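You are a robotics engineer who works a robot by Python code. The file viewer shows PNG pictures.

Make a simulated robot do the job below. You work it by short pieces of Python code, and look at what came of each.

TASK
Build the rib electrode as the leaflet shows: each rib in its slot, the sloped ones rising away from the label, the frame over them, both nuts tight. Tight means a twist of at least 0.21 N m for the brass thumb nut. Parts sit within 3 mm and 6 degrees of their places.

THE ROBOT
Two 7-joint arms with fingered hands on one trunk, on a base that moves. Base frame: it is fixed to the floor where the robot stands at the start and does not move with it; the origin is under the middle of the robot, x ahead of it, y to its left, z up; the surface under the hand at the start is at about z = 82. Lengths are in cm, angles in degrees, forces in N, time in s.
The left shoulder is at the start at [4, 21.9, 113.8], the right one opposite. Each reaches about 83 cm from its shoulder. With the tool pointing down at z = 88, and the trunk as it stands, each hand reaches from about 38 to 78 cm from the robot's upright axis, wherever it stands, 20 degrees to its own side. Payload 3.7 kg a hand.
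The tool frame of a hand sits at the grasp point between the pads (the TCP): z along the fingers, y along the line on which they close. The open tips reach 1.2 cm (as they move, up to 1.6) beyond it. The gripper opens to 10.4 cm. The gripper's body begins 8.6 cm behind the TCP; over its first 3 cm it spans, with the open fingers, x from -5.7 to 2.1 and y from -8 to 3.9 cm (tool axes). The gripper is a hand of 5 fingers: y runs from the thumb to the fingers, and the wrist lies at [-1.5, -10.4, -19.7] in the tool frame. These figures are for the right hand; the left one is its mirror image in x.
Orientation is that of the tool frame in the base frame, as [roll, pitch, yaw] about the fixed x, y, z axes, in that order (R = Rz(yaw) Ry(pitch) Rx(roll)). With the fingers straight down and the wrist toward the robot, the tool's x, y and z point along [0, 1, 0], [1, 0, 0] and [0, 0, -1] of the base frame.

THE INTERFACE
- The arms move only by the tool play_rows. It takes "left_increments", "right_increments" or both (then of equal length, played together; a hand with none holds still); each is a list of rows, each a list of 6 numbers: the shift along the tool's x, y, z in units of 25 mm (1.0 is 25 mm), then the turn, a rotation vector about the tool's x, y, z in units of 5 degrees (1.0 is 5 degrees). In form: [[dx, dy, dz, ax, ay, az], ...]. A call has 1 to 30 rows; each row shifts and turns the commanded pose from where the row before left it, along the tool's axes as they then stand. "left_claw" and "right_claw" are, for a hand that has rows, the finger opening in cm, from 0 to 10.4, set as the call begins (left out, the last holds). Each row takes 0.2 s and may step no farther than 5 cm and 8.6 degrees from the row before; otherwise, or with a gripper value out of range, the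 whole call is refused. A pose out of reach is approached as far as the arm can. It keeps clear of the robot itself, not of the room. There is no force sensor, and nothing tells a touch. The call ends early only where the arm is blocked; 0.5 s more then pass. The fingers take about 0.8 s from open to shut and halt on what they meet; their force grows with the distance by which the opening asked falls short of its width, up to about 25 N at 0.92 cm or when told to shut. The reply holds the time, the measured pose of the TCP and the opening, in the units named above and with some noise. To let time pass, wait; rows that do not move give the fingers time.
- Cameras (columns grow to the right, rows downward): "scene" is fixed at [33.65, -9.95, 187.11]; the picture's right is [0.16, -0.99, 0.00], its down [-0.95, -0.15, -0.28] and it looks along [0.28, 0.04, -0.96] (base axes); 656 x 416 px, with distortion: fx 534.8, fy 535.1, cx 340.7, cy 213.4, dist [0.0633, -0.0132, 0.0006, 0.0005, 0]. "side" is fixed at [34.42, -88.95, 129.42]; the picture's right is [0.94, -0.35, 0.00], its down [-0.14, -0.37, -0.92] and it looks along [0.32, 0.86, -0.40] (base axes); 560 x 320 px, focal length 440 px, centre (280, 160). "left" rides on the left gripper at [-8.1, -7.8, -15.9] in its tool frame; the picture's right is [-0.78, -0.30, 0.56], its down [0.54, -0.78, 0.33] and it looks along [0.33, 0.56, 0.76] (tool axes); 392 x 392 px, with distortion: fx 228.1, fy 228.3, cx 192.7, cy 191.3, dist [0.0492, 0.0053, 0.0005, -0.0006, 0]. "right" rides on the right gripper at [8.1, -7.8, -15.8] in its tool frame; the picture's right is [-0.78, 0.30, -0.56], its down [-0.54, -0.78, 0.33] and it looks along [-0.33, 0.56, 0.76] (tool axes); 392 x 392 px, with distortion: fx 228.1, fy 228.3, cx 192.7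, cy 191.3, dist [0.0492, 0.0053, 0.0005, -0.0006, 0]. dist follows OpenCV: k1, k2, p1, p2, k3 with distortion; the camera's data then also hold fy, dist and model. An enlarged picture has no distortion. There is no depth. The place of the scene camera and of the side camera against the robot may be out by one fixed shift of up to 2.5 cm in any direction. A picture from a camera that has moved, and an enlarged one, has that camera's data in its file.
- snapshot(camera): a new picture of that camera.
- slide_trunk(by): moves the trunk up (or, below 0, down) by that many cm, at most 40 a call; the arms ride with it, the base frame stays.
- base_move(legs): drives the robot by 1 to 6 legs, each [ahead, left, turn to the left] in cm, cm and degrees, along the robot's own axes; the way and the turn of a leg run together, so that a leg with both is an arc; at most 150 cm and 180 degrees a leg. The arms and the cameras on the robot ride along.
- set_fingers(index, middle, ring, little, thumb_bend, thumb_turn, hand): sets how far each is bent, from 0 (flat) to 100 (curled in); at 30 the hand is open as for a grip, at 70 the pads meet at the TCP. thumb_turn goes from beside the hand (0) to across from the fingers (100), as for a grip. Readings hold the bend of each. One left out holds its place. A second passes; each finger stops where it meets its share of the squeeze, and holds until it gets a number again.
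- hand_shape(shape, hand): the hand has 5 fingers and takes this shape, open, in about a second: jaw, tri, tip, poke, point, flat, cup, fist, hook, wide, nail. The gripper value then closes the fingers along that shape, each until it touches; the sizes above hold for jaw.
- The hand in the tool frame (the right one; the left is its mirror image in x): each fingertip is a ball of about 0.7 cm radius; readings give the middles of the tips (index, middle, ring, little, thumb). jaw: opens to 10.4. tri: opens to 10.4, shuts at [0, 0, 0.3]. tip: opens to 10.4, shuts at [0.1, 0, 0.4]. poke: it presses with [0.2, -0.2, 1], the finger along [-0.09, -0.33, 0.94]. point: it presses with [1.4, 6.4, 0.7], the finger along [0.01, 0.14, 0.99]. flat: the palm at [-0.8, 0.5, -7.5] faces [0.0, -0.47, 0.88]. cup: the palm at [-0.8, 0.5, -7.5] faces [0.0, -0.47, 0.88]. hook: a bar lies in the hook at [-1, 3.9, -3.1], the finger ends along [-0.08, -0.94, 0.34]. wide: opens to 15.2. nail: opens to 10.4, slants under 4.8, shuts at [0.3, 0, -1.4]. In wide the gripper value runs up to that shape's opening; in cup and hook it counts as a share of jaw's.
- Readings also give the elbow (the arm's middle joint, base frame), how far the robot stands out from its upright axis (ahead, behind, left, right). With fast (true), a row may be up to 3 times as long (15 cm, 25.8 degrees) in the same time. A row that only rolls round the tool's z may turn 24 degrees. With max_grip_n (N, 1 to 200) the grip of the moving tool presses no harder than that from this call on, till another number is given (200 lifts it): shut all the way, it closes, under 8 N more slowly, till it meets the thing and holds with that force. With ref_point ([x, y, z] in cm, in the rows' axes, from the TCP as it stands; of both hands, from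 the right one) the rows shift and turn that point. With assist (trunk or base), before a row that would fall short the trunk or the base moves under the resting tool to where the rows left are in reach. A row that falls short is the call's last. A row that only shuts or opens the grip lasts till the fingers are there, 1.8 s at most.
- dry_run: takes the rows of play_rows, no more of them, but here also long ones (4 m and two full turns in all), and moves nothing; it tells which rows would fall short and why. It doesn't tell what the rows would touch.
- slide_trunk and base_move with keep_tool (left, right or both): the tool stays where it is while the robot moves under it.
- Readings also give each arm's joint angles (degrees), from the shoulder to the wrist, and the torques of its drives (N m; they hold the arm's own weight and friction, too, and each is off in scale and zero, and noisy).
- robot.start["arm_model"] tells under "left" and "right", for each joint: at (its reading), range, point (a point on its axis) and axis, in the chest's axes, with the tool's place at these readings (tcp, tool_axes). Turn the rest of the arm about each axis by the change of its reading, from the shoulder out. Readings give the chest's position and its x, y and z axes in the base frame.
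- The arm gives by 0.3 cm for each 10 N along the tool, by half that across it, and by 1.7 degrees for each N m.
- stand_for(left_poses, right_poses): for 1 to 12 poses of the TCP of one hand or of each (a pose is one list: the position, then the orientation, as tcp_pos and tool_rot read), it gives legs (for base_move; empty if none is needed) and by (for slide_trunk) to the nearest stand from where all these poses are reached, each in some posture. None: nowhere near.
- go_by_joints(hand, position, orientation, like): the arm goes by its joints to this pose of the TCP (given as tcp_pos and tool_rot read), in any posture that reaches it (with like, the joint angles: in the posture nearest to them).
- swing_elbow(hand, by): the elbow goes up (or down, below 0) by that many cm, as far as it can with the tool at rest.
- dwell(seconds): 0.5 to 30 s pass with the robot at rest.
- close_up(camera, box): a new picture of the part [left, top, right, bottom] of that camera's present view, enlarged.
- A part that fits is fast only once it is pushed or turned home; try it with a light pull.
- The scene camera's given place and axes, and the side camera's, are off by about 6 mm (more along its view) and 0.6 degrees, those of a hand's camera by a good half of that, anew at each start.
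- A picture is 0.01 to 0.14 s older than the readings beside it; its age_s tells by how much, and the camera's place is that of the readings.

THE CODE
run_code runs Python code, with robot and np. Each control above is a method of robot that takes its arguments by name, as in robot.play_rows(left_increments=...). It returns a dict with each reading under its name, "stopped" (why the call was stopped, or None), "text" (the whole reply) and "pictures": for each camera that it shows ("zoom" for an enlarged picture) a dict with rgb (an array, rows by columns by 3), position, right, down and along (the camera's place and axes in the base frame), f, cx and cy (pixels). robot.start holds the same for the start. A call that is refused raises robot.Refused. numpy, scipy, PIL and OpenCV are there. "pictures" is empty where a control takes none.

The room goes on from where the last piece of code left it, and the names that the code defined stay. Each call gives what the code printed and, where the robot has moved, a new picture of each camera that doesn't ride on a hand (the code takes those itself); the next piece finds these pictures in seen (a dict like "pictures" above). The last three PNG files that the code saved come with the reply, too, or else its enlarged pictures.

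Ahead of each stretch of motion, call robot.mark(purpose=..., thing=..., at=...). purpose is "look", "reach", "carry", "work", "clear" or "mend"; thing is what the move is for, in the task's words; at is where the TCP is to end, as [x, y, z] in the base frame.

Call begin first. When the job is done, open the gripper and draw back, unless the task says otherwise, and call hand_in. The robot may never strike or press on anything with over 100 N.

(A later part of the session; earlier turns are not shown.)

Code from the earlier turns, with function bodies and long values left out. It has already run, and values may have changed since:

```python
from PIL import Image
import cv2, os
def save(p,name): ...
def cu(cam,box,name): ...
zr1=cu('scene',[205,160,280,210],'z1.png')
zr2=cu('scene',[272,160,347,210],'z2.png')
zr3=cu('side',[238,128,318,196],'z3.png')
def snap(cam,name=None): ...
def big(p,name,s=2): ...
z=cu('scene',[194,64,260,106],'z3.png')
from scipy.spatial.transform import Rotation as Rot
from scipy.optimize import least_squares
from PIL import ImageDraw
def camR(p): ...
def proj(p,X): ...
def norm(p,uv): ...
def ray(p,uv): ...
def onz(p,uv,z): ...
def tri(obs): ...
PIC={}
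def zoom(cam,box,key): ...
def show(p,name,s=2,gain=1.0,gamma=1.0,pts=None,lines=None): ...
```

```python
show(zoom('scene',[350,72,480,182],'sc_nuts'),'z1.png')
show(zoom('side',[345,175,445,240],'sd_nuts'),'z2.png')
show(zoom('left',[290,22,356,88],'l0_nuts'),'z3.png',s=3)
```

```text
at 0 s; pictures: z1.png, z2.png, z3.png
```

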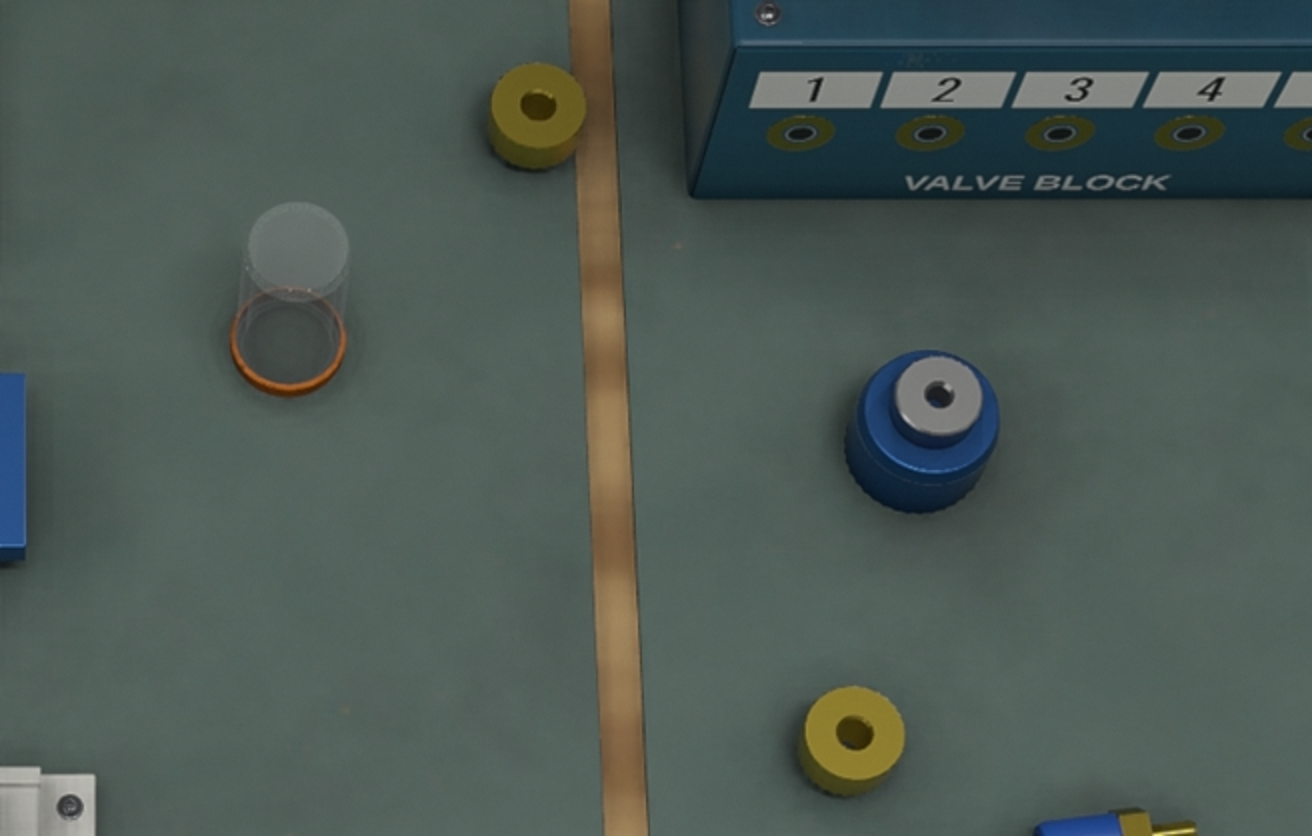

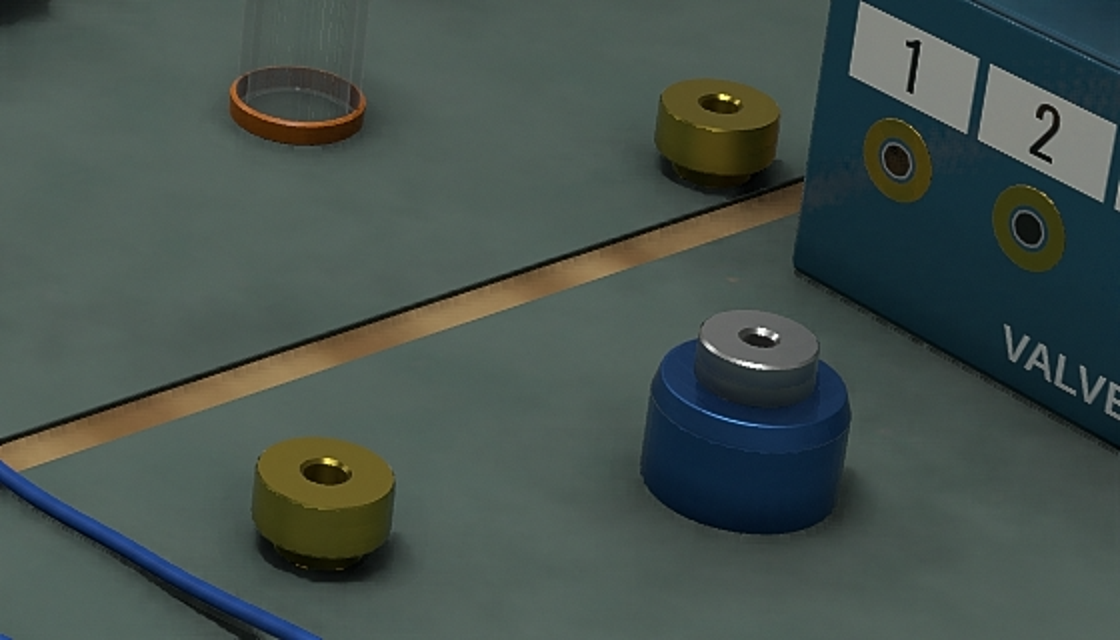

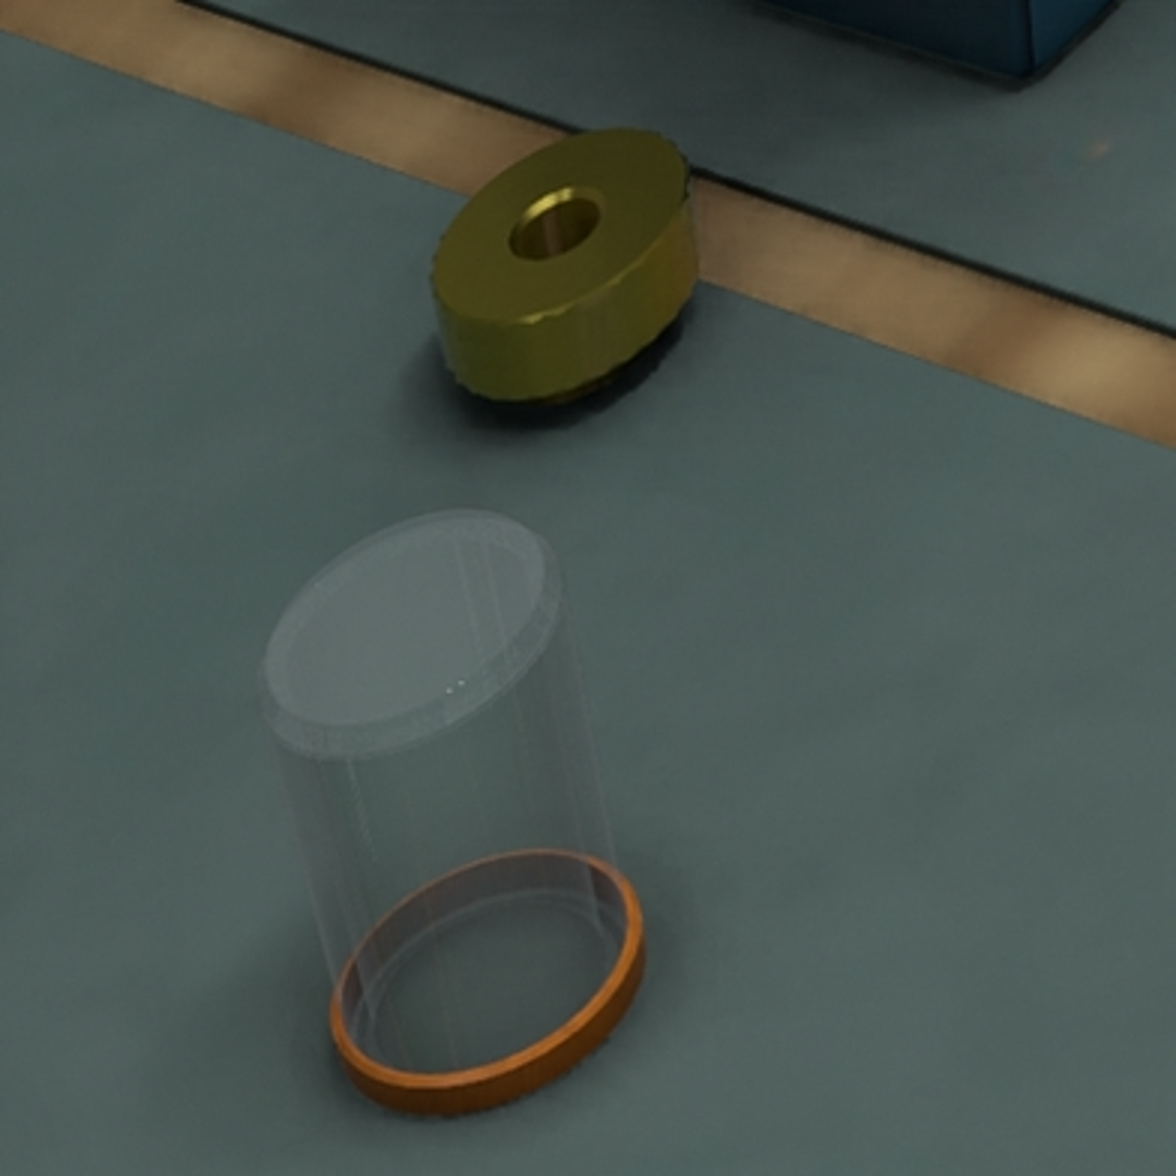

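```python
show(zoom('left',[228,178,298,248],'l0_rackL'),'z1.png',s=3,gamma=0.7)
show(zoom('left',[308,120,378,190],'l0_rackR'),'z2.png',s=3,gamma=0.7)
show(zoom('left',[205,95,315,205],'l0_frame'),'z3.png',s=3,gamma=0.8)
```

```text
at 0 s; pictures: z1.png, z2.png, z3.png
```

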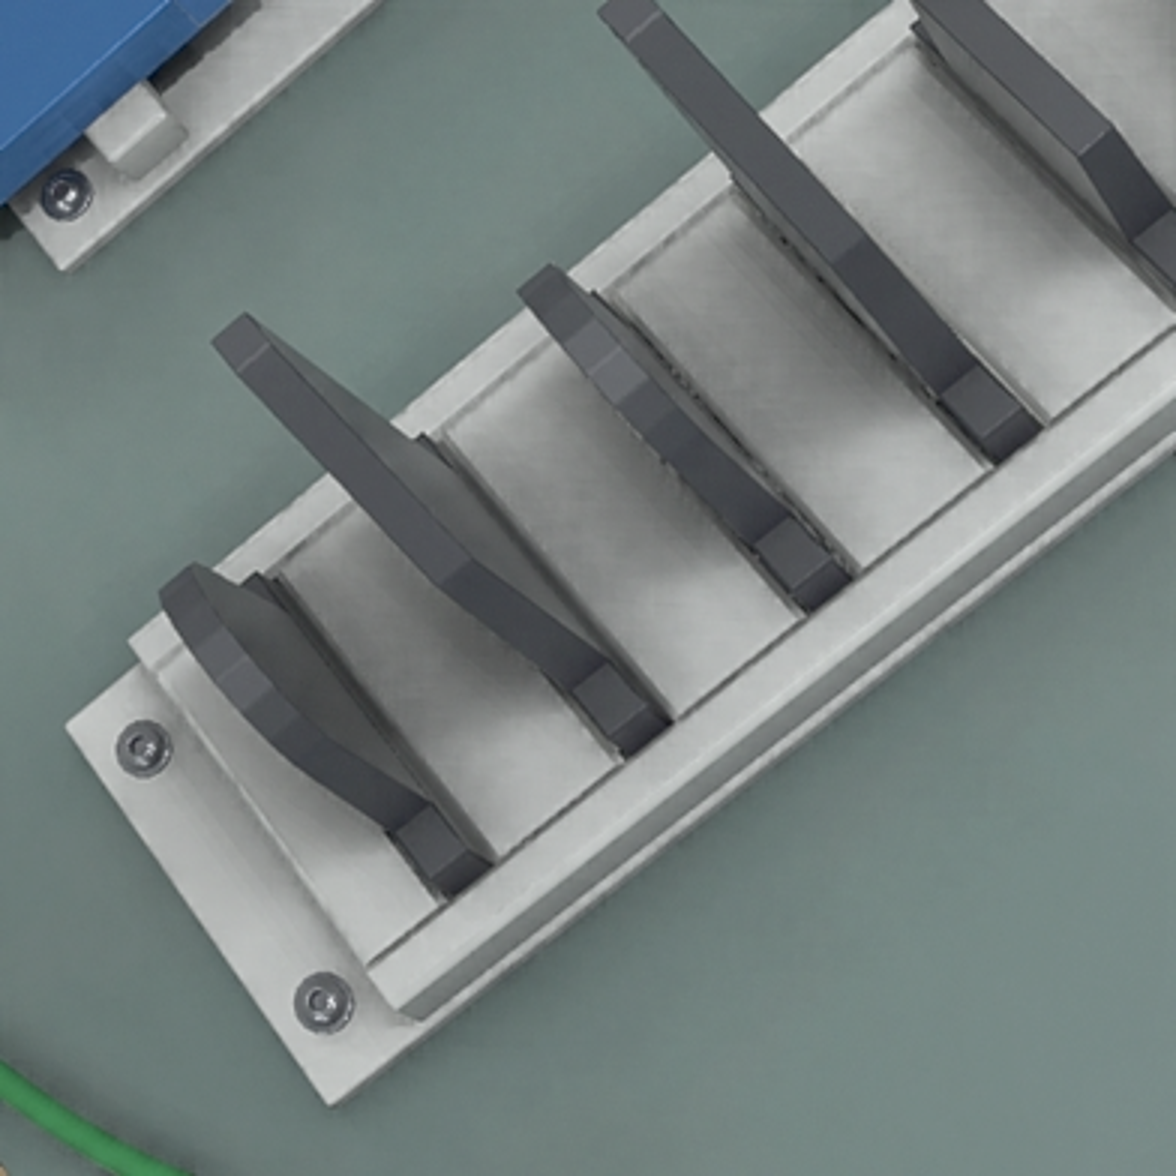

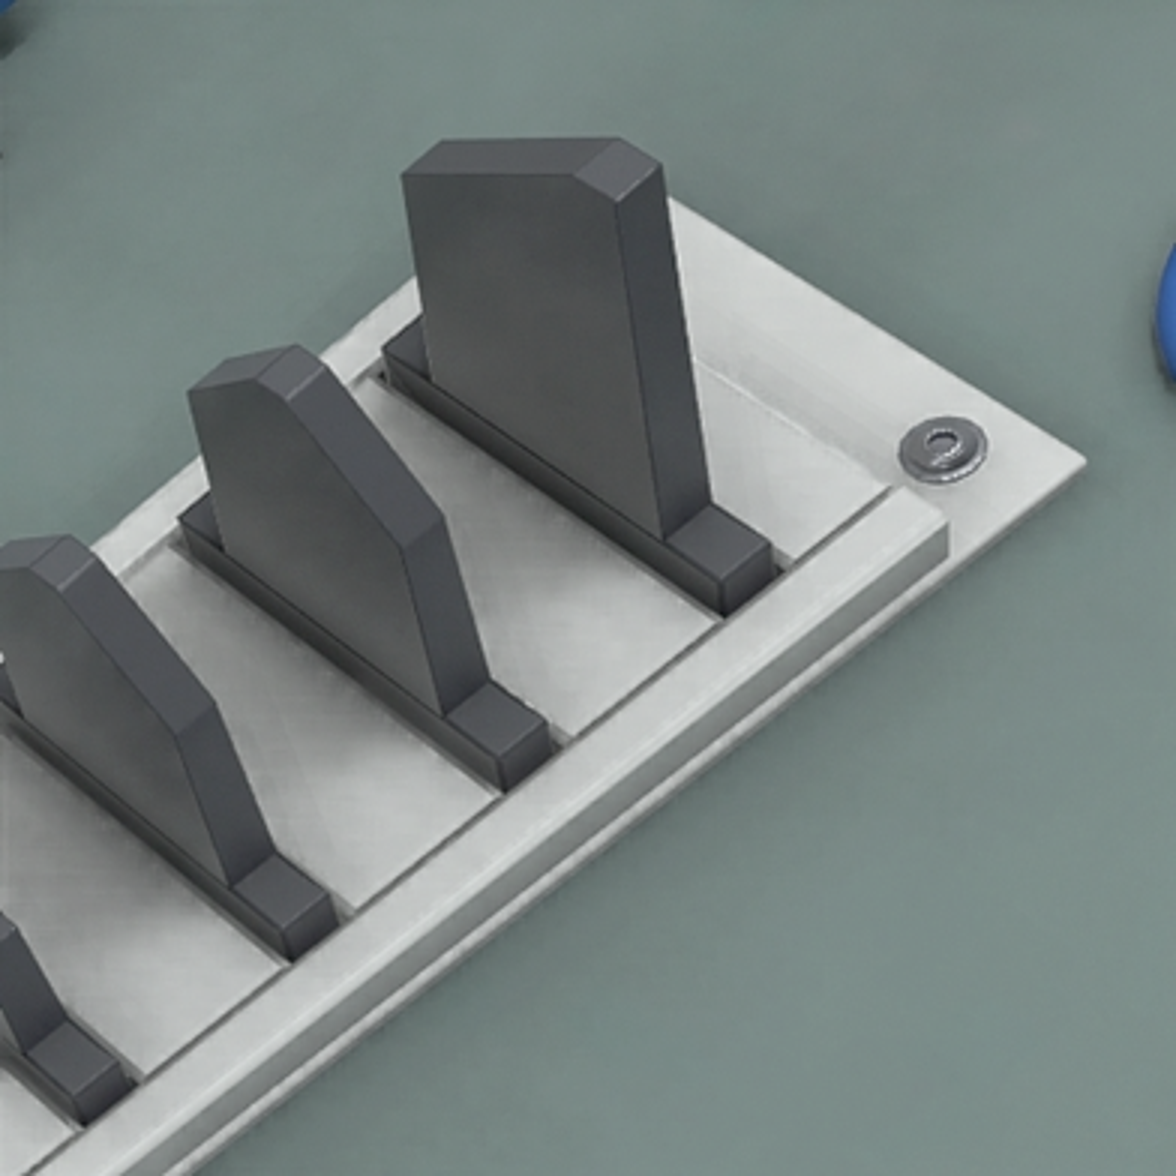

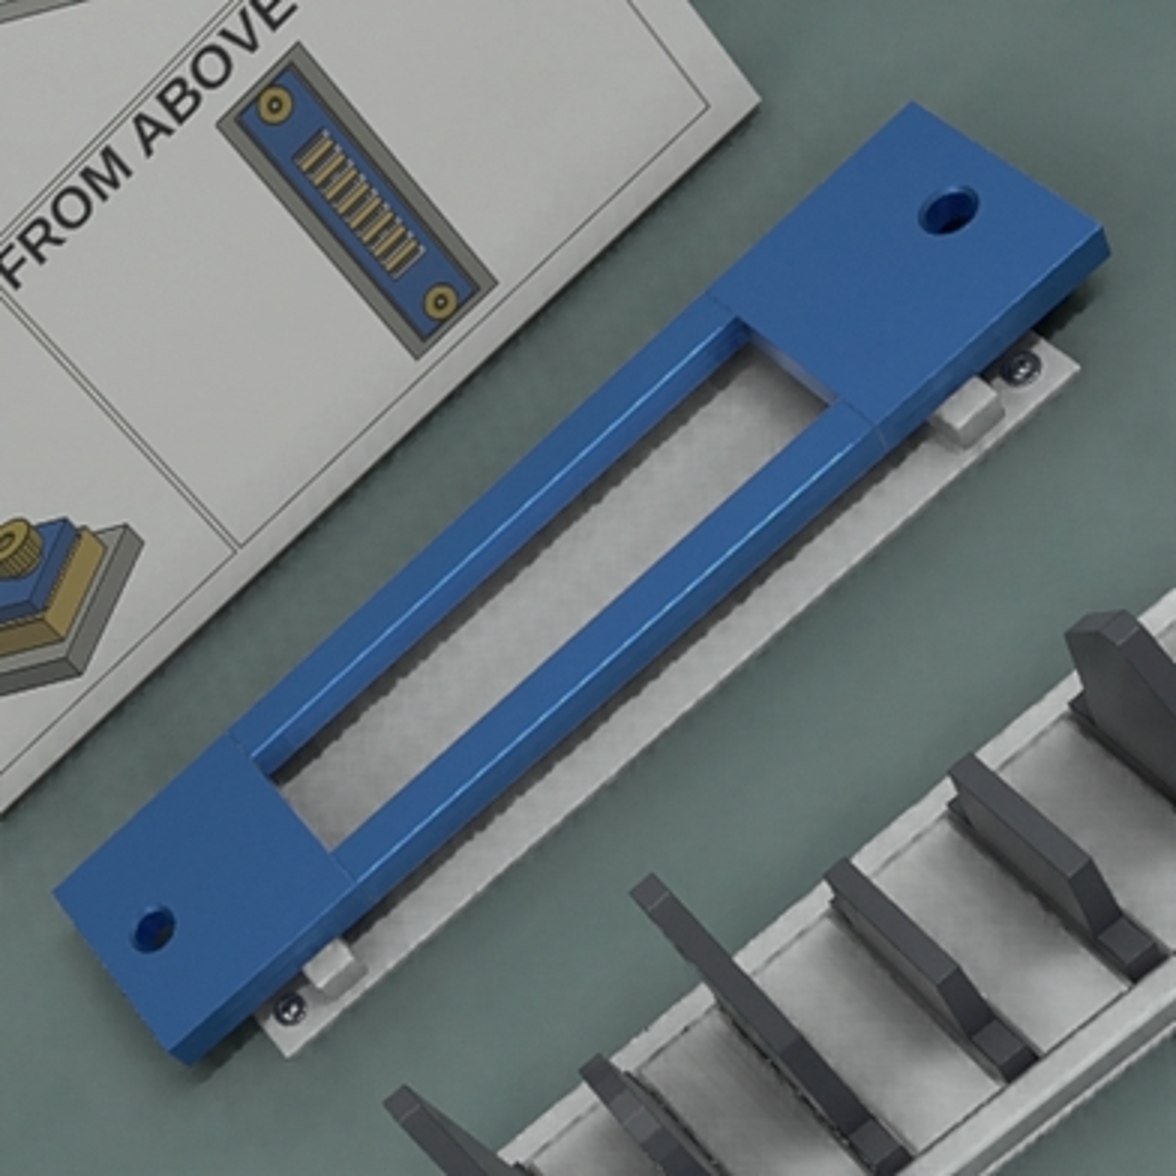

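```python
show(zoom('scene',[205,115,347,206],'sc_rack'),'z1.png',gamma=0.7)
show(zoom('side',[232,128,325,196],'sd_rack'),'z2.png',gamma=0.6)
show(zoom('side',[268,132,350,185],'sd_frame'),'z3.png',gamma=0.7)
```

```text
at 0 s; pictures: z1.png, z2.png, z3.png
```

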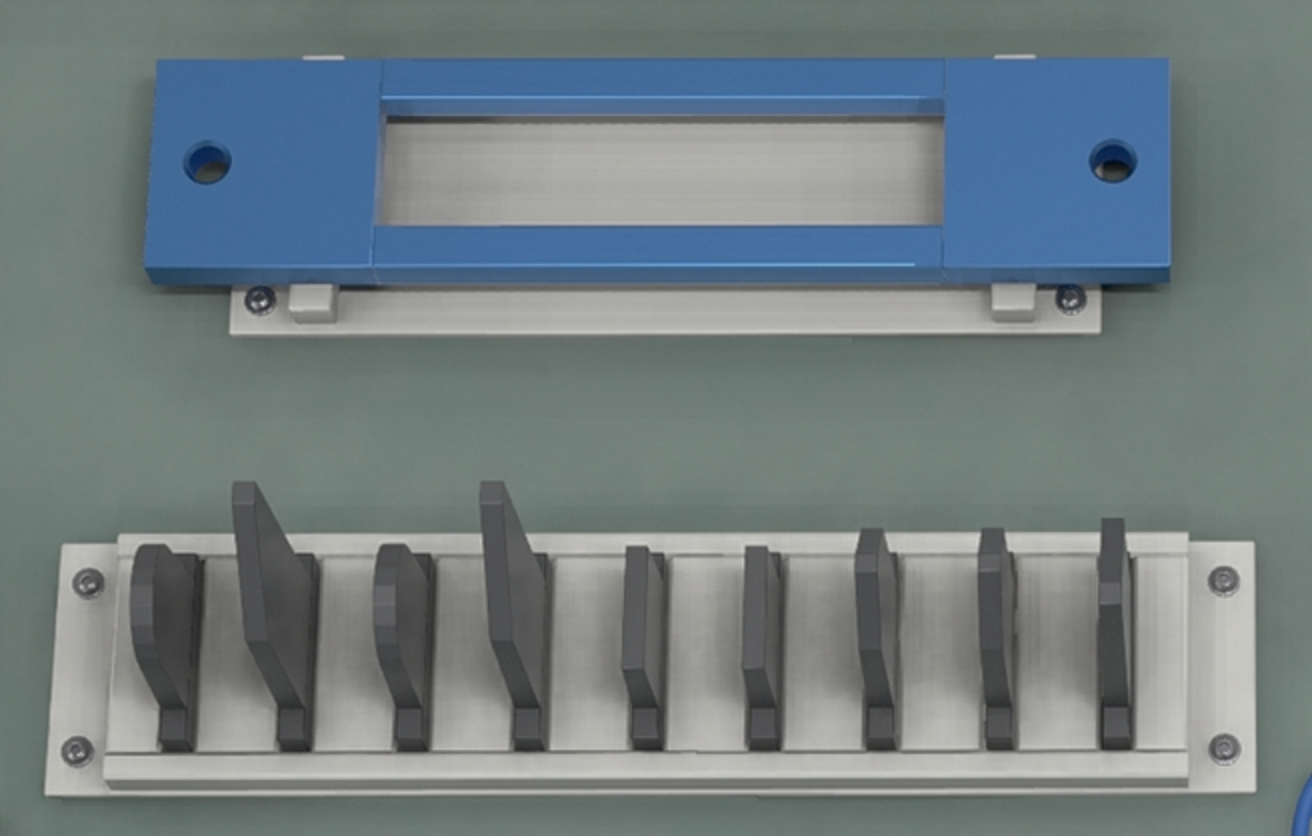

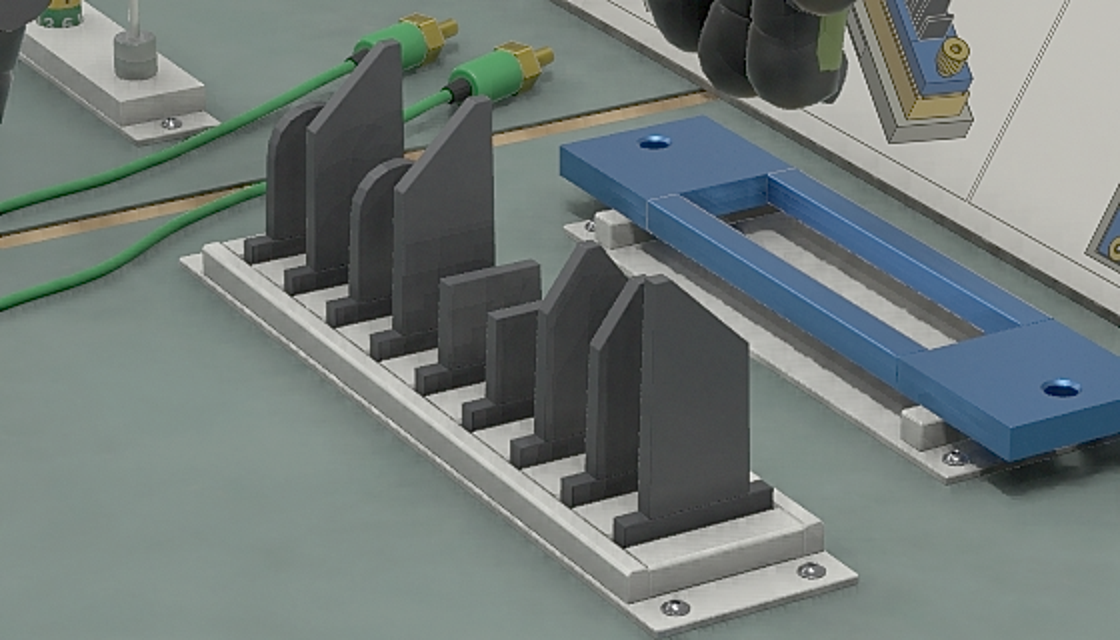

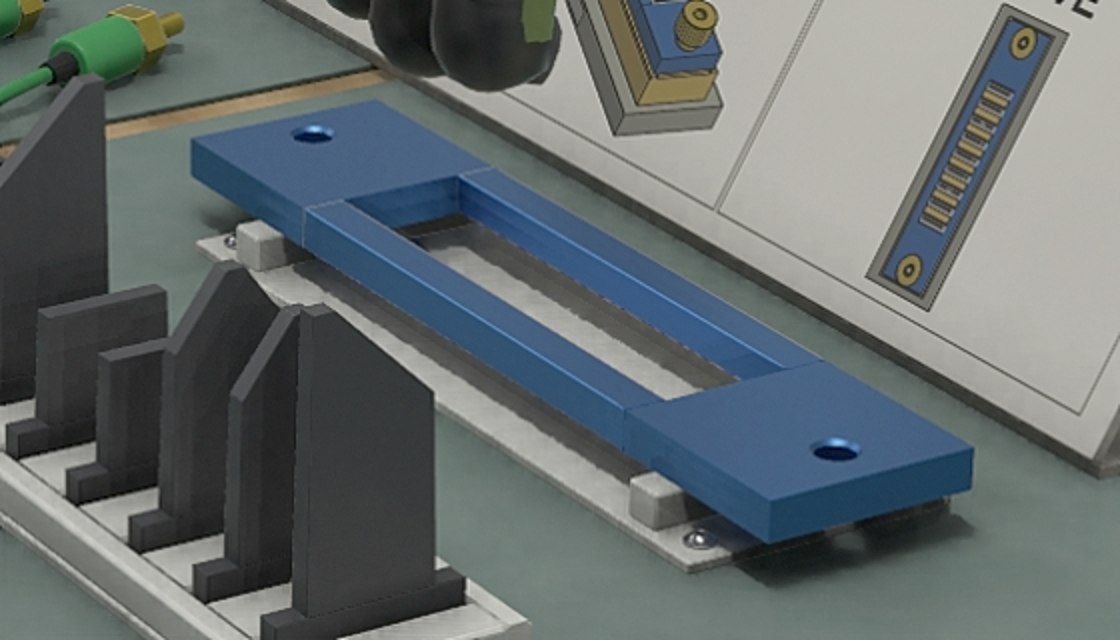

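```python
OBS=[]
def add(key,s,**pts):
    for n,uv in pts.items(): OBS.append((key,n,np.array(uv,float)/s))
add('sc_base',2,studL=(258,327),bBL=(126,185),bFL=(152,533))
add('sd_baseL',2,studL=(381,76),bBL=(484,102),bFL=(165,212))
add('sd_baseR',2,studR=(733,343),bBR=(983,479))
add('r0_baseL',3,studL=(505,358),bBL=(407,134),bFL=(197,633))
add('r0_baseR',3,studR=(1013,643),bBR=(1040,501))
add('r0_nuts',3,nutF=(327,136),blue=(693,681),nutN=(415,994),speck=(432,419),j1=(645,326),j2=(794,428),j3=(937,524),j4=(1072,616))
add('sc_nuts',2,nutF=(538,104),blue=(938,394),nutN=(854,732),speck=(679,245),j1=(800,133),j2=(930,133),j3=(1059,133),j4=(1188,133),sBR=(69,805))
add('sd_nuts',2,nutF=(719,103),blue=(759,337),nutN=(325,470),speck=(732,280),j1=(897,160),j2=(1028,228))
add('l0_nuts',3,nutF=(557,223),speck=(1099,149))
add('l0_rackL',3,sBL=(141,748),sFL=(321,1002),pBL=(65,724),pFL=(329,1103))
add('l0_rackR',3,sFR=(940,440),pFR=(1087,460))
add('l0_frame',3,hL=(153,928),hR=(949,209),fBL=(53,890),fFL=(172,1052),fBR=(911,101),fFR=(1102,224))
add('sc_rack',2,hL=(207,162),hR=(1113,161),fBL=(157,60),fFL=(145,266),fBR=(1170,58),fFR=(1170,265),sBL=(87,581),sFL=(76,749),sBR=(1224,579),sFR=(1224,746),pBL=(62,545),pFL=(45,794),pFR=(1256,791),pBR=(1255,541))
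add('sd_rack',2,hL=(654,142),hR=(1061,387),sFR=(675,603),sBR=(811,567),pFR=(655,633),pBR=(858,576),pFL=(180,258),fFL=(560,145),fBL=(704,115),fFR=(1009,429))
add('sd_frame',2,hL=(312,133),hR=(836,449),fFL=(191,137),fBL=(380,100),fFR=(770,501),fBR=(972,449))
CAMS=['scene','side','left','right']
CORR={c:np.zeros(6) for c in CAMS}; SHIFT=np.zeros(3); PT={}
def corrected(p,corr=None,shift=None):
    corr=CORR if corr is None else corr; shift=SHIFT if shift is None else shift
    c=corr[p['cam']]; R=camR(p); q=dict(p)
    pos=np.array(p['position'])+R@c[:3]+(shift if p['cam'] in('scene','side') else 0)
    R2=R@Rot.from_rotvec(np.radians(c[3:])).as_matrix()
    q.update(position=pos,right=R2[:,0],down=R2[:,1],along=R2[:,2]); return q
LEVEL=[['studL','studR'],['bBL','bFL','bBR'],['nutF','nutN'],['sBL','sFL','sBR','sFR'],['pBL','pFL','pBR','pFR'],['hL','hR'],['fBL','fFL','fBR','fFR'],['j1','j2','j3','j4']]
def BA(verbose=True):
    global SHIFT
    names=sorted({n for _,n,_ in OBS})
    for n in names:
        if n not in PT: PT[n]=tri([(corrected(PIC[k]),uv) for k,m,uv in OBS if m==n])[0]
    x0=np.r_[np.concatenate([CORR[c] for c in CAMS]),SHIFT,np.concatenate([PT[n] for n in names])]
    keys=sorted({k for k,_,_ in OBS})
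    def un(x): return {c:x[6*i:6*i+6] for i,c in enumerate(CAMS)},x[24:27],{n:x[27+3*i:30+3*i] for i,n in enumerate(names)}
    def res(x):
        co,sh,P=un(x); Q={k:corrected(PIC[k],co,sh) for k in keys}; r=[]
        for k,n,uv in OBS: r+=list((proj(Q[k],P[n])[0]-uv)/0.7)
        for c in CAMS:
            s=(0.45,0.4) if c in('scene','side') else (0.22,0.22)
            r+=list(co[c][:3]/s[0])+list(co[c][3:]/s[1])
        r+=list(sh/1.2)
        for L in LEVEL:
            z=np.array([P[n][2] for n in L]); r+=list((z-z.mean())/0.02)
        return np.array(r)
    s=least_squares(res,x0,loss='soft_l1'); co,sh,P=un(s.x)
    CORR.update(co); SHIFT=sh; PT.update(P)
    if verbose:
        r=res(s.x)[:2*len(OBS)].reshape(-1,2)*.7
        print('rms',np.sqrt((r**2).mean()))
        for (k,n,_),e in zip(OBS,r):
            if np.abs(e).max()>1.5: print(k,n,e)
        print(CORR,SHIFT)
        for n in names: print(n,PT[n])
BA()
for a,b in [('studL','studR'),('bBL','bBR'),('hL','hR'),('sFL','sFR'),('pFL','pFR'),('fFL','fFR'),('fFL','fBL'),('bFL','bBL')]:
    d=PT[a]-PT[b]; print(a,b,np.linalg.norm(d),np.degrees(np.arctan2(d[1],d[0])))
```

```text
rms 0.27189678080376634
{'scene': array([ 0.25 , -0.557,  0.07 , -0.065,  0.208, -0.71 ]), 'side': array([-0.529, -0.014,  0.122, -0.103,  0.066, -0.131]), 'left': array([-0.065, -0.021,  0.223,  0.073, -0.121, -0.072]), 'right': array([ 0.088,  0.191, -0.12 ,  0.067, -0.023,  0.011])} [ 0.937  0.509 -0.018]
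bBL [ 61.575 -23.255  84.528]
bBR [ 66.213 -46.51   84.527]
bFL [ 55.982 -24.381  84.52 ]
blue [ 87.712 -24.963  84.819]
fBL [80.639 22.927 83.475]
fBR [84.654 -0.01  83.472]
fFL [75.526 22.036 83.485]
fFR [79.563 -0.912 83.477]
hL [78.281 21.216 83.539]
hR [81.881  0.806 83.536]
j1 [ 94.726 -20.201  85.327]
j2 [ 95.345 -23.761  85.327]
j3 [ 95.968 -27.311  85.329]
j4 [ 96.588 -30.862  85.329]
nutF [ 95.609 -12.948  83.141]
nutN [ 78.164 -24.072  83.144]
pBL [69.316 22.918 81.558]
pBR [74.006 -3.833 81.56 ]
pFL [63.445 21.898 81.557]
pFR [68.109 -4.861 81.553]
sBL [68.446 22.081 81.779]
sBR [72.918 -3.306 81.775]
sFL [64.5   21.395 81.779]
sFR [68.981 -4.005 81.786]
speck [ 92.897 -17.599  81.302]
studL [ 59.076 -25.291  86.765]
studR [ 63.116 -45.598  86.768]
studL studR 20.704715856045716 101.25196565573854
bBL bBR 23.71303203347866 101.27865815066284
hL hR 20.724494526531295 100.00510268595792
sFL sFR 25.792361176038206 100.00528008335029
pFL pFR 27.16233550260193 99.88663314382595
fFL fFR 23.301356853436605 99.9781816511373
fFL fBL 5.189899556231008 -170.12210046048907
bFL bBL 5.705450714712833 -168.61091627006707
at 0 s; pictures: none, as the robot has not moved
```

```python
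def C(k): return corrected(PIC[k])
def Rz(a): return Rot.from_euler('z',a,degrees=True).as_matrix()
def frames():
    global rackO,rackA,baseO,baseA,frmO,frmA
    rackO=np.mean([PT[n] for n in('sBL','sBR','sFL','sFR')],0); d=PT['sBL']+PT['sFL']-PT['sBR']-PT['sFR']; rackA=np.degrees(np.arctan2(d[1],d[0]))-90; rackO[2]=0
    baseO=(PT['studL']+PT['studR'])/2; d=PT['studL']-PT['studR']; baseA=np.degrees(np.arctan2(d[1],d[0]))-90; baseO[2]=0
    frmO=(PT['hL']+PT['hR'])/2; d=PT['hL']-PT['hR']; frmA=np.degrees(np.arctan2(d[1],d[0]))-90; frmO[2]=0
frames(); print(rackO,rackA,baseO,baseA,frmO,frmA)
def inR(X): return Rz(rackA).T@(X-rackO)
def inB(X): return Rz(baseA).T@(X-baseO)
def wR(x): return np.array(x,float)@Rz(rackA).T+rackO
def wB(x): return np.array(x,float)@Rz(baseA).T+baseO
for k,p in (('zr1',zr1),('zr2',zr2)): p['cam']='scene'; PIC[k]=p
zr3['cam']='side'; PIC['zr3']=zr3
def T(*o): 
    X,e=tri([(C(k),np.array(uv)/s) for k,s,uv in o]); return X,e
for n,o in dict(
 r9topNR=[('l0_rackR',3,(662,165)),('zr2',1,(472,174)),('sd_rack',2,(653,283))],
 r9topNL=[('l0_rackR',3,(617,201)),('zr2',1,(451,174))],
 r9topFR=[('l0_rackR',3,(619,138)),('zr2',1,(472,153)),('sd_rack',2,(667,280))],
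 r9lowFR=[('l0_rackR',3,(443,140)),('zr2',1,(475,95)),('sd_rack',2,(748,343))],
 r9footNR=[('l0_rackR',3,(771,541)),('zr2',1,(480,294)),('sd_rack',2,(625,525))],
 r9footNL=[('l0_rackR',3,(722,580)),('zr2',1,(454,294))],
 r9bladeNR=[('l0_rackR',3,(711,503)),('sd_rack',2,(649,518))],
 r8shNR=[('l0_rackR',3,(443,515)),('sd_rack',2,(598,351))],
 r8topNR=[('l0_rackR',3,(328,366)),('zr2',1,(363,143))],
 r8topNL=[('l0_rackR',3,(288,400)),('zr2',1,(342,143))],
 r5topNR=[('l0_rackL',3,(1112,127)),('zr2',1,(40,232)),('sd_rack',2,(451,284))],
 r2lowNR=[('l0_rackL',3,(472,558)),('zr1',1,(254,206)),('sd_rack',2,(316,132))],
 r2topFR=[('l0_rackL',3,(246,313)),('zr1',1,(244,62)),('sd_rack',2,(401,42))],
 r2footNR=[('l0_rackL',3,(647,705)),('zr1',1,(290,295))],
 r1footNR=[('l0_rackL',3,(468,847)),('zr1',1,(181,295))],
 rackFL=[('l0_rackL',3,(399,1008)),('zr1',1,(106,332))],
 rackFR=[('l0_rackR',3,(947,522)),('zr2',1,(533,330))],
 ).items():
    X,e=T(*o); print(n,inR(X),e)
print('base')
for n,o in dict(
 s1LB=[('r0_baseL',3,(892,375)),('sc_base',2,(464,216)),('sd_baseL',2,(654,290))],
 s1LF=[('r0_baseL',3,(766,752)),('sc_base',2,(488,490)),('sd_baseL',2,(398,388))],
 s1RB=[('r0_baseL',3,(955,400)),('sc_base',2,(510,214)),('sd_baseL',2,(678,314))],
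 s1RF=[('r0_baseL',3,(836,775)),('sc_base',2,(534,488)),('sd_baseL',2,(424,410))],
 s1floorB=[('r0_baseL',3,(918,434)),('sc_base',2,(489,234))],
 s9RB=[('r0_baseR',3,(674,413)),('sd_baseR',2,(645,241))],
 s9RF=[('r0_baseR',3,(609,761)),('sd_baseR',2,(369,367))],
 s9LB=[('r0_baseR',3,(623,392)),('sd_baseR',2,(611,213))],
 s9LF=[('r0_baseR',3,(559,744)),('sd_baseR',2,(336,337))],
 brassbot=[('r0_baseL',3,(167,683)),('sc_base',2,(134,558)),('sd_baseL',2,(165,312))],
 steelFL=[('r0_baseL',3,(48,777)),('sc_base',2,(99,635)),('sd_baseL',2,(75,320))],
 ).items():
    X,e=T(*o); print(n,inB(X),e)
for n in('studL','studR','bBL','bFL','bBR'): print(n,inB(PT[n]))
```

```text
[68.711  9.041  0.   ] 9.997865205512383 [ 61.096 -35.445   0.   ] 11.251965655738545 [80.081 11.011  0.   ] 10.005102685957922
r9topNR [ -1.372 -10.69   89.447] [0.003, 0.018, 0.021]
r9topNL [ -1.379 -10.213  89.504] [0.007, 0.007]
r9topFR [ -0.905 -10.68   89.448] [0.015, 0.065, 0.076]
r9lowFR [  1.414 -10.713  87.22 ] [0.006, 0.02, 0.015]
r9footNR [ -2.195 -10.772  83.065] [0.019, 0.011, 0.009]
r9footNL [ -2.249 -10.148  83.209] [0.018, 0.018]
r9bladeNR [ -1.491 -10.747  83.07 ] [0.019, 0.019]
r8shNR [-1.375 -8.078 86.61 ] [0.017, 0.017]
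r8topNR [-0.109 -8.112 88.124] [0.007, 0.007]
r8topNL [-0.148 -7.626 88.212] [0.016, 0.016]
r5topNR [-1.361 -0.24  85.496] [0.045, 0.04, 0.042]
r2lowNR [-1.319  7.648 87.231] [0.025, 0.01, 0.017]
r2topFR [ 1.45   7.633 89.433] [0.016, 0.022, 0.007]
r2footNR [-1.942  7.628 82.456] [0.014, 0.014]
r1footNR [-2.06  10.218 82.81 ] [0.003, 0.003]
rackFL [-2.928 12.048 82.534] [0.012, 0.012]
rackFR [ -2.909 -12.07   82.376] [0.015, 0.015]
base
s1LB [ 2.237  6.407 84.476] [0.02, 0.038, 0.031]
s1LF [-2.223  6.384 84.426] [0.027, 0.061, 0.037]
s1RB [ 2.207  5.686 84.51 ] [0.022, 0.021, 0.01]
s1RF [-2.239  5.656 84.503] [0.019, 0.048, 0.029]
s1floorB [ 2.106  5.784 83.494] [0.009, 0.009]
s9RB [ 2.232 -6.374 84.501] [0.007, 0.007]
s9RF [-2.228 -6.401 84.499] [0.012, 0.012]
s9LB [ 2.28  -5.661 84.43 ] [0.002, 0.002]
s9LF [-2.215 -5.724 84.469] [0.007, 0.007]
brassbot [-2.913 11.845 82.735] [0.018, 0.038, 0.021]
steelFL [-4.128 12.49  82.645] [0.015, 0.047, 0.034]
studL [ 0.    10.352 86.765]
studR [ -0.    -10.352  86.768]
bBL [ 2.848 11.862 84.528]
bFL [-2.857 11.849 84.52 ]
bBR [  2.859 -11.851  84.527]
at 0 s; pictures: none, as the robot has not moved
```

```python
AM=robot.start['arm_model']
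def fk(hand,q,full=False):
    m=AM[hand]; R=np.eye(3); t=np.zeros(3); pts=[]; axs=[]
    for i in range(7):
        a=np.array(m['axis'][i]); a=a/np.linalg.norm(a); p=np.array(m['point'][i])
        pts.append(R@p+t); axs.append(R@a)
        Ri=Rot.from_rotvec(a*np.radians(q[i]-m['at'][i])).as_matrix()
        t=R@(p-Ri@p)+t; R=R@Ri
    P=R@np.array(m['tcp'])+t; Rt=R@np.array(m['tool_axes']).T
    return (P,Rt,np.array(pts),np.array(axs)) if full else (P,Rt)
R0=np.array([[0,1,0],[1,0,0],[0,0,-1.]]).T
def Rtool(yaw,tilt=0,pitch=0):
    return Rz(yaw)@R0@Rot.from_euler('y',tilt,degrees=True).as_matrix()@Rot.from_euler('x',pitch,degrees=True).as_matrix()
def ik(hand,P,R,stand,q0,iters=60,center=0.0):
    # stand: x,y,heading,chest z
    Rc=Rz(stand[2]); Pc=Rc.T@(np.array(P)-np.array([stand[0],stand[1],stand[3]]))-np.array([0.3,0,0]); Rg=Rc.T@R
    rng=np.array(AM[hand]['range']); q=np.array(q0,float); mid=rng.mean(1); half=(rng[:,1]-rng[:,0])/2
    for it in range(iters):
        p,Rt,pts,axs=fk(hand,q,True)
        e=np.r_[Pc-p,20*Rot.from_matrix(Rg@Rt.T).as_rotvec()]
        J=np.r_[np.cross(axs,p-pts).T,20*axs.T]
        Jp=J.T@np.linalg.inv(J@J.T+1.0*np.eye(6))
        n=np.linalg.norm(e)
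        dq=np.degrees(Jp@(e*min(1,8/max(n,1e-9))))
        if center and it<iters-10:
            u=(q-mid)/half; dq+=(np.eye(7)-Jp@J)@(-center*u**5*10)
        q=np.clip(q+dq,rng[:,0],rng[:,1])
        if n<0.01 and (not center or it>=iters-10): break
    return q,n,float(np.min(np.minimum(q-rng[:,0],rng[:,1]-q)))
S=robot.start
print(fk('right',S['right_joint angles']))
# table edge, leaflet, robot base
sc=dict(S['pictures']['scene']); sc['cam']='scene'; scc=corrected(sc)
for n,uv,z in [('edge',(100,303),81.3),('edge',(400,304),81.3),('leafletBL',(131,107),81.5),('leafletBR',(327,107),81.5),('basefront',(300,396),30),('basefront',(300,396),10),('cap',(366,118),81.3),('valveFL',(420,98),81.3),('valveFR',(515,98),81.3),('white',(538,187),81.8),('white',(533,204),81.8),('blueplug',(478,202),81.8),('legL',(195,312),40),('legR',(455,312),40)]:
    X=onz(scc,uv,z); print(n,X,inR(X))
sd=dict(S['pictures']['side']); sd['cam']='side'
save(S['pictures']['scene'],'s.png')
show(zoom('side',[100,100,400,320],'tmp'),'z1.png',gamma=0.6)
show(zoom('scene',[130,280,520,416],'tmp'),'z2.png',gamma=0.7)
```

```text
(array([ 51.162, -32.991,  -4.282]), array([[-0.002,  1.   ,  0.004],
       [ 1.   ,  0.002, -0.001],
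       [-0.001,  0.004, -1.   ]]))
edge [39.859 37.73  81.3  ] [-23.433  33.262  81.3  ]
edge [ 49.328 -19.724  81.3  ] [-24.083 -24.963  81.3  ]
leafletBL [81.328 43.337 81.5  ] [18.379 31.584 81.5  ]
leafletBR [88.778  1.84  81.5  ] [ 18.512 -10.576  81.5  ]
basefront [26.624 -0.745 30.   ] [-43.147  -2.331  30.   ]
basefront [25.536  0.382 10.   ] [-44.023  -1.032  10.   ]
cap [87.745 -6.935 81.3  ] [ 15.971 -19.038  81.3  ]
valveFL [ 94.482 -17.846  81.3  ] [ 20.712 -30.953  81.3  ]
valveFR [ 97.902 -38.225  81.3  ] [ 20.542 -51.616  81.3  ]
white [ 77.991 -44.434  81.8  ] [ -0.145 -54.274  81.8  ]
white [ 74.129 -43.689  81.8  ] [ -3.819 -52.871  81.8  ]
blueplug [ 72.655 -32.622  81.8  ] [ -3.349 -41.715  81.8  ]
legL [43.447 30.671 40.   ] [-21.125  25.687  40.   ]
legR [ 55.296 -38.623  40.   ] [-21.486 -44.611  40.   ]
at 0 s; pictures: s.png, z1.png, z2.png
```

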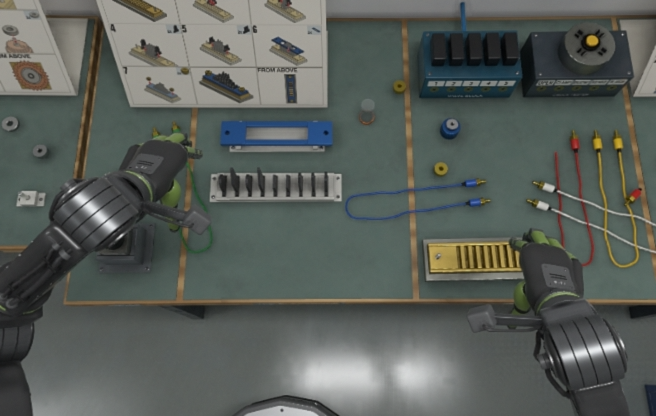

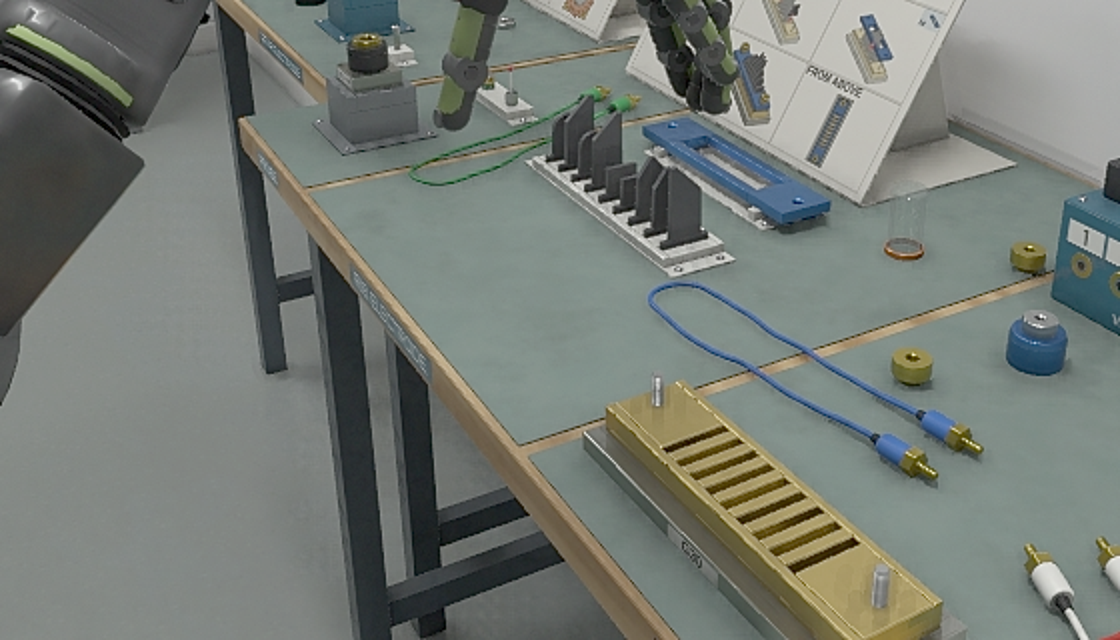

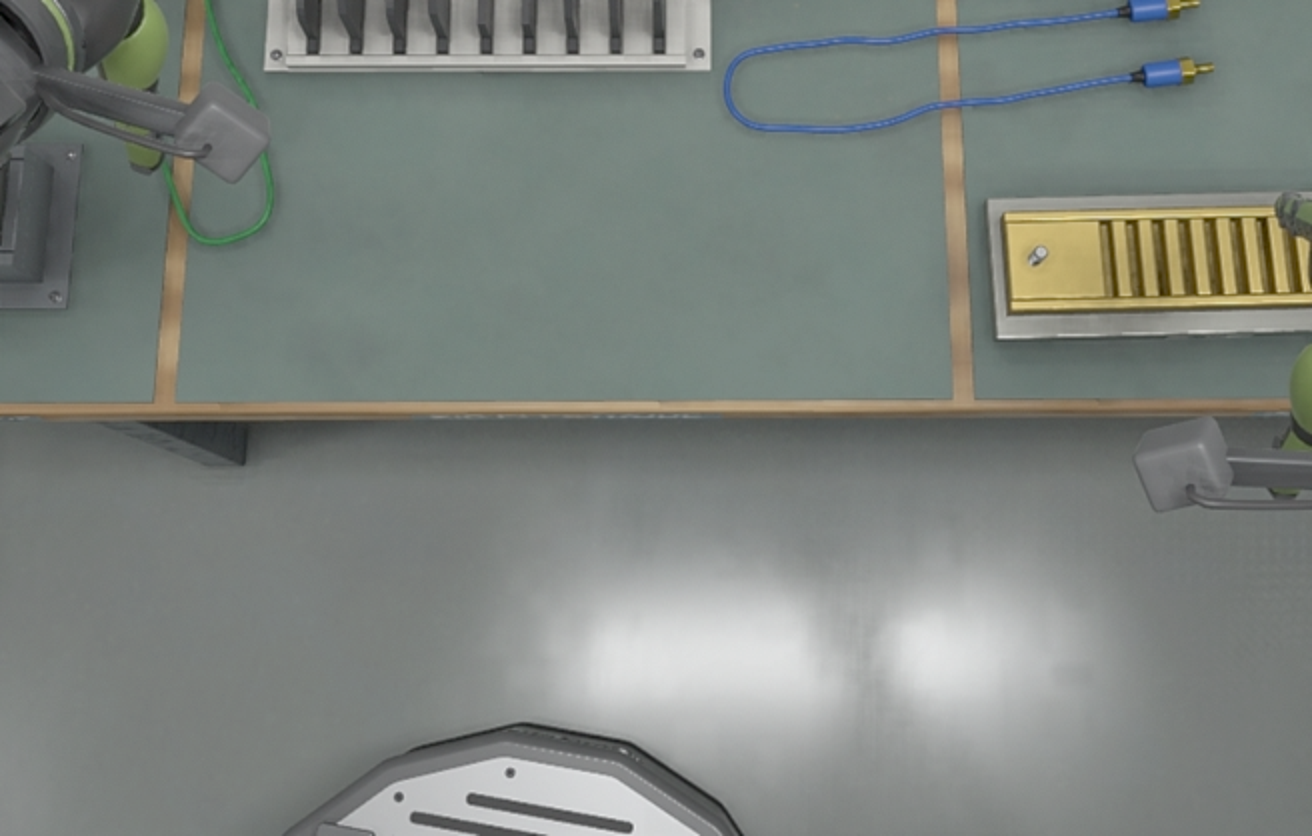

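```python
qR=np.array(S['right_joint angles']); qL=np.array(S['left_joint angles'])
def rackU(i): return (5-i)*2.61
def slotU(i): return (5-i)*1.51
targets={'r1':(wR([0,rackU(1),85]),Rtool(10)),'r9':(wR([0,rackU(9),86]),Rtool(10)),'b1':(wB([0,6,86.5]),Rtool(11)),'b9':(wB([0,-6,86.5]),Rtool(11)),
 'frame':(frmO+[0,0,83.5],Rtool(10)),'nutF':(PT['nutF'],Rtool(10)),'nutN':(PT['nutN'],Rtool(10))}
def sweep(hand,P,stand,q0,a0,step,n,tilt=0,pitch=0):
    q,e,m=ik(hand,P,Rtool(a0,tilt,pitch),stand,q0,center=1); last=None
    for k in range(n):
        a=a0+step*k; q,e,m=ik(hand,P,Rtool(a,tilt,pitch),stand,q,iters=25,center=1)
        if e>0.1: break
        last=a
    return last
for stand in [(18,0,0,113.7),(20,-3,10,113.7),(22,0,10,113.7),(20,0,10,122),(22,-8,10,118),(18,3,10,118)]:
    print(stand)
    print('  ',{k:(round(v[1],2),round(v[2])) for k,v in ((k,ik('right',P,R,stand,qR,center=1)) for k,(P,R) in targets.items())})
    for nm,P in [('r9',wR([0,rackU(9),86])),('b5',wB([0,0,87])),('studL',PT['studL']),('studR',PT['studR'])]:
        print('   ',nm,sweep('right',P,stand,qR,10,-10,24),sweep('right',P,stand,qR,10,10,24))
```

```text
(18, 0, 0, 113.7)
   {'r1': (np.float64(0.01), 8), 'r9': (np.float64(0.0), 33), 'b1': (np.float64(0.0), 17), 'b9': (np.float64(0.0), 7), 'frame': (np.float64(0.01), 14), 'nutF': (np.float64(22.82), 3), 'nutN': (np.float64(0.0), 33)}
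    r9 -110 50
    b5 -220 20
    studL -220 30
    studR None None
(20, -3, 10, 113.7)
   {'r1': (np.float64(0.0), 15), 'r9': (np.float64(0.01), 30), 'b1': (np.float64(0.0), 5), 'b9': (np.float64(0.0), 22), 'frame': (np.float64(0.0), 26), 'nutF': (np.float64(0.0), 15), 'nutN': (np.float64(0.0), 34)}
    r9 -220 60
    b5 -220 110
    studL 10 40
    studR -220 120
(22, 0, 10, 113.7)
   {'r1': (np.float64(0.0), 20), 'r9': (np.float64(0.01), 27), 'b1': (np.float64(0.0), 4), 'b9': (np.float64(0.0), 23), 'frame': (np.float64(0.0), 33), 'nutF': (np.float64(0.0), 23), 'nutN': (np.float64(0.0), 35)}
    r9 -220 60
    b5 -220 120
    studL None None
    studR None None
(20, 0, 10, 122)
   {'r1': (np.float64(0.01), 18), 'r9': (np.float64(0.01), 17), 'b1': (np.float64(0.0), 6), 'b9': (np.float64(0.01), 30), 'frame': (np.float64(0.0), 29), 'nutF': (np.float64(1.7), 0), 'nutN': (np.float64(0.0), 28)}
    r9 -220 60
    b5 -220 130
    studL -220 40
    studR -220 80
(22, -8, 10, 118)
   {'r1': (np.float64(0.01), 4), 'r9': (np.float64(0.01), 26), 'b1': (np.float64(0.0), 2), 'b9': (np.float64(0.0), 15), 'frame': (np.float64(0.0), 16), 'nutF': (np.float64(0.0), 26), 'nutN': (np.float64(0.01), 23)}
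    r9 -220 70
    b5 -220 120
    studL None None
    studR -220 130
(18, 3, 10, 118)
   {'r1': (np.float64(0.0), 25), 'r9': (np.float64(0.01), 22), 'b1': (np.float64(0.0), 17), 'b9': (np.float64(0.0), 33), 'frame': (np.float64(0.0), 34), 'nutF': (np.float64(5.85), 0), 'nutN': (np.float64(0.0), 33)}
    r9 -220 50
    b5 -220 130
    studL -220 40
    studR None None
at 0 s; pictures: none, as the robot has not moved
```

```python
robot.mark(purpose='reach',thing='sloped rib',at=[float(v) for v in wR([0,rackU(9),86])])
r=robot.hand_shape(shape='tip',hand='right'); print(r['text'])
p=snap('right'); p['cam']='right'; show(p,'z1.png',gamma=0.7)
```

```text
time: 0.9
left_tcp_pos: [57.14, 17.38, 110.16]
left_tool_rot: [-179.8, 0.0, 90.0]
left_grip_width: 10.37
left_shape: jaw
left_bend: [30.0, 30.0, 30.0, 30.0, 30.0, 97.0]
left_fingertips: [[-0.68, 5.73, 0.33], [1.07, 5.88, 0.34], [2.82, 5.98, 0.04], [4.26, 5.73, -1.86], [-0.01, -5.88, 0.19]]
left_joint angles: [83.6, 31.1, -48.1, 91.5, 53.2, -103.6, 42.1]
left_joint torques: [23.7, 0.3, 5.75, 0.66, -0.82, 0.48, 0.21]
left_elbow: [32.01, 36.85, 111.93]
right_tcp_pos: [51.71, -33.24, 108.88]
right_tool_rot: [-179.9, 0.0, 90.1]
right_grip_width: 10.33
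right_shape: tip
right_bend: [31.0, 90.0, 92.0, 92.0, 30.0, 97.0]
right_fingertips: [[-0.03, 5.88, 0.35], [-0.88, -0.35, -4.3], [-2.49, -0.85, -5.13], [-3.6, -0.9, -5.66], [0.04, -5.9, 0.18]]
right_joint angles: [73.1, 55.2, -35.8, 100.9, -116.2, 100.1, -150.5]
right_joint torques: [12.52, 1.59, 5.3, 0.3, -0.34, -0.71, -0.07]
right_elbow: [22.61, -47.37, 109.49]
trunk travel left (down, up): [-37.5, 9.6]
robot x, y, heading: [-0.02, -0.49, 0.1]
stands out: [64.7, 35.9, 44.9, 55.2]
chest position: [0.3, 0.02, 113.69]
chest axes: [[1.0, 0.0, -0.0024], [0.0, 1.0, 0.0007], [0.0024, -0.0007, 1.0]]
at 1 s; pictures: scene, side, z1.png
```

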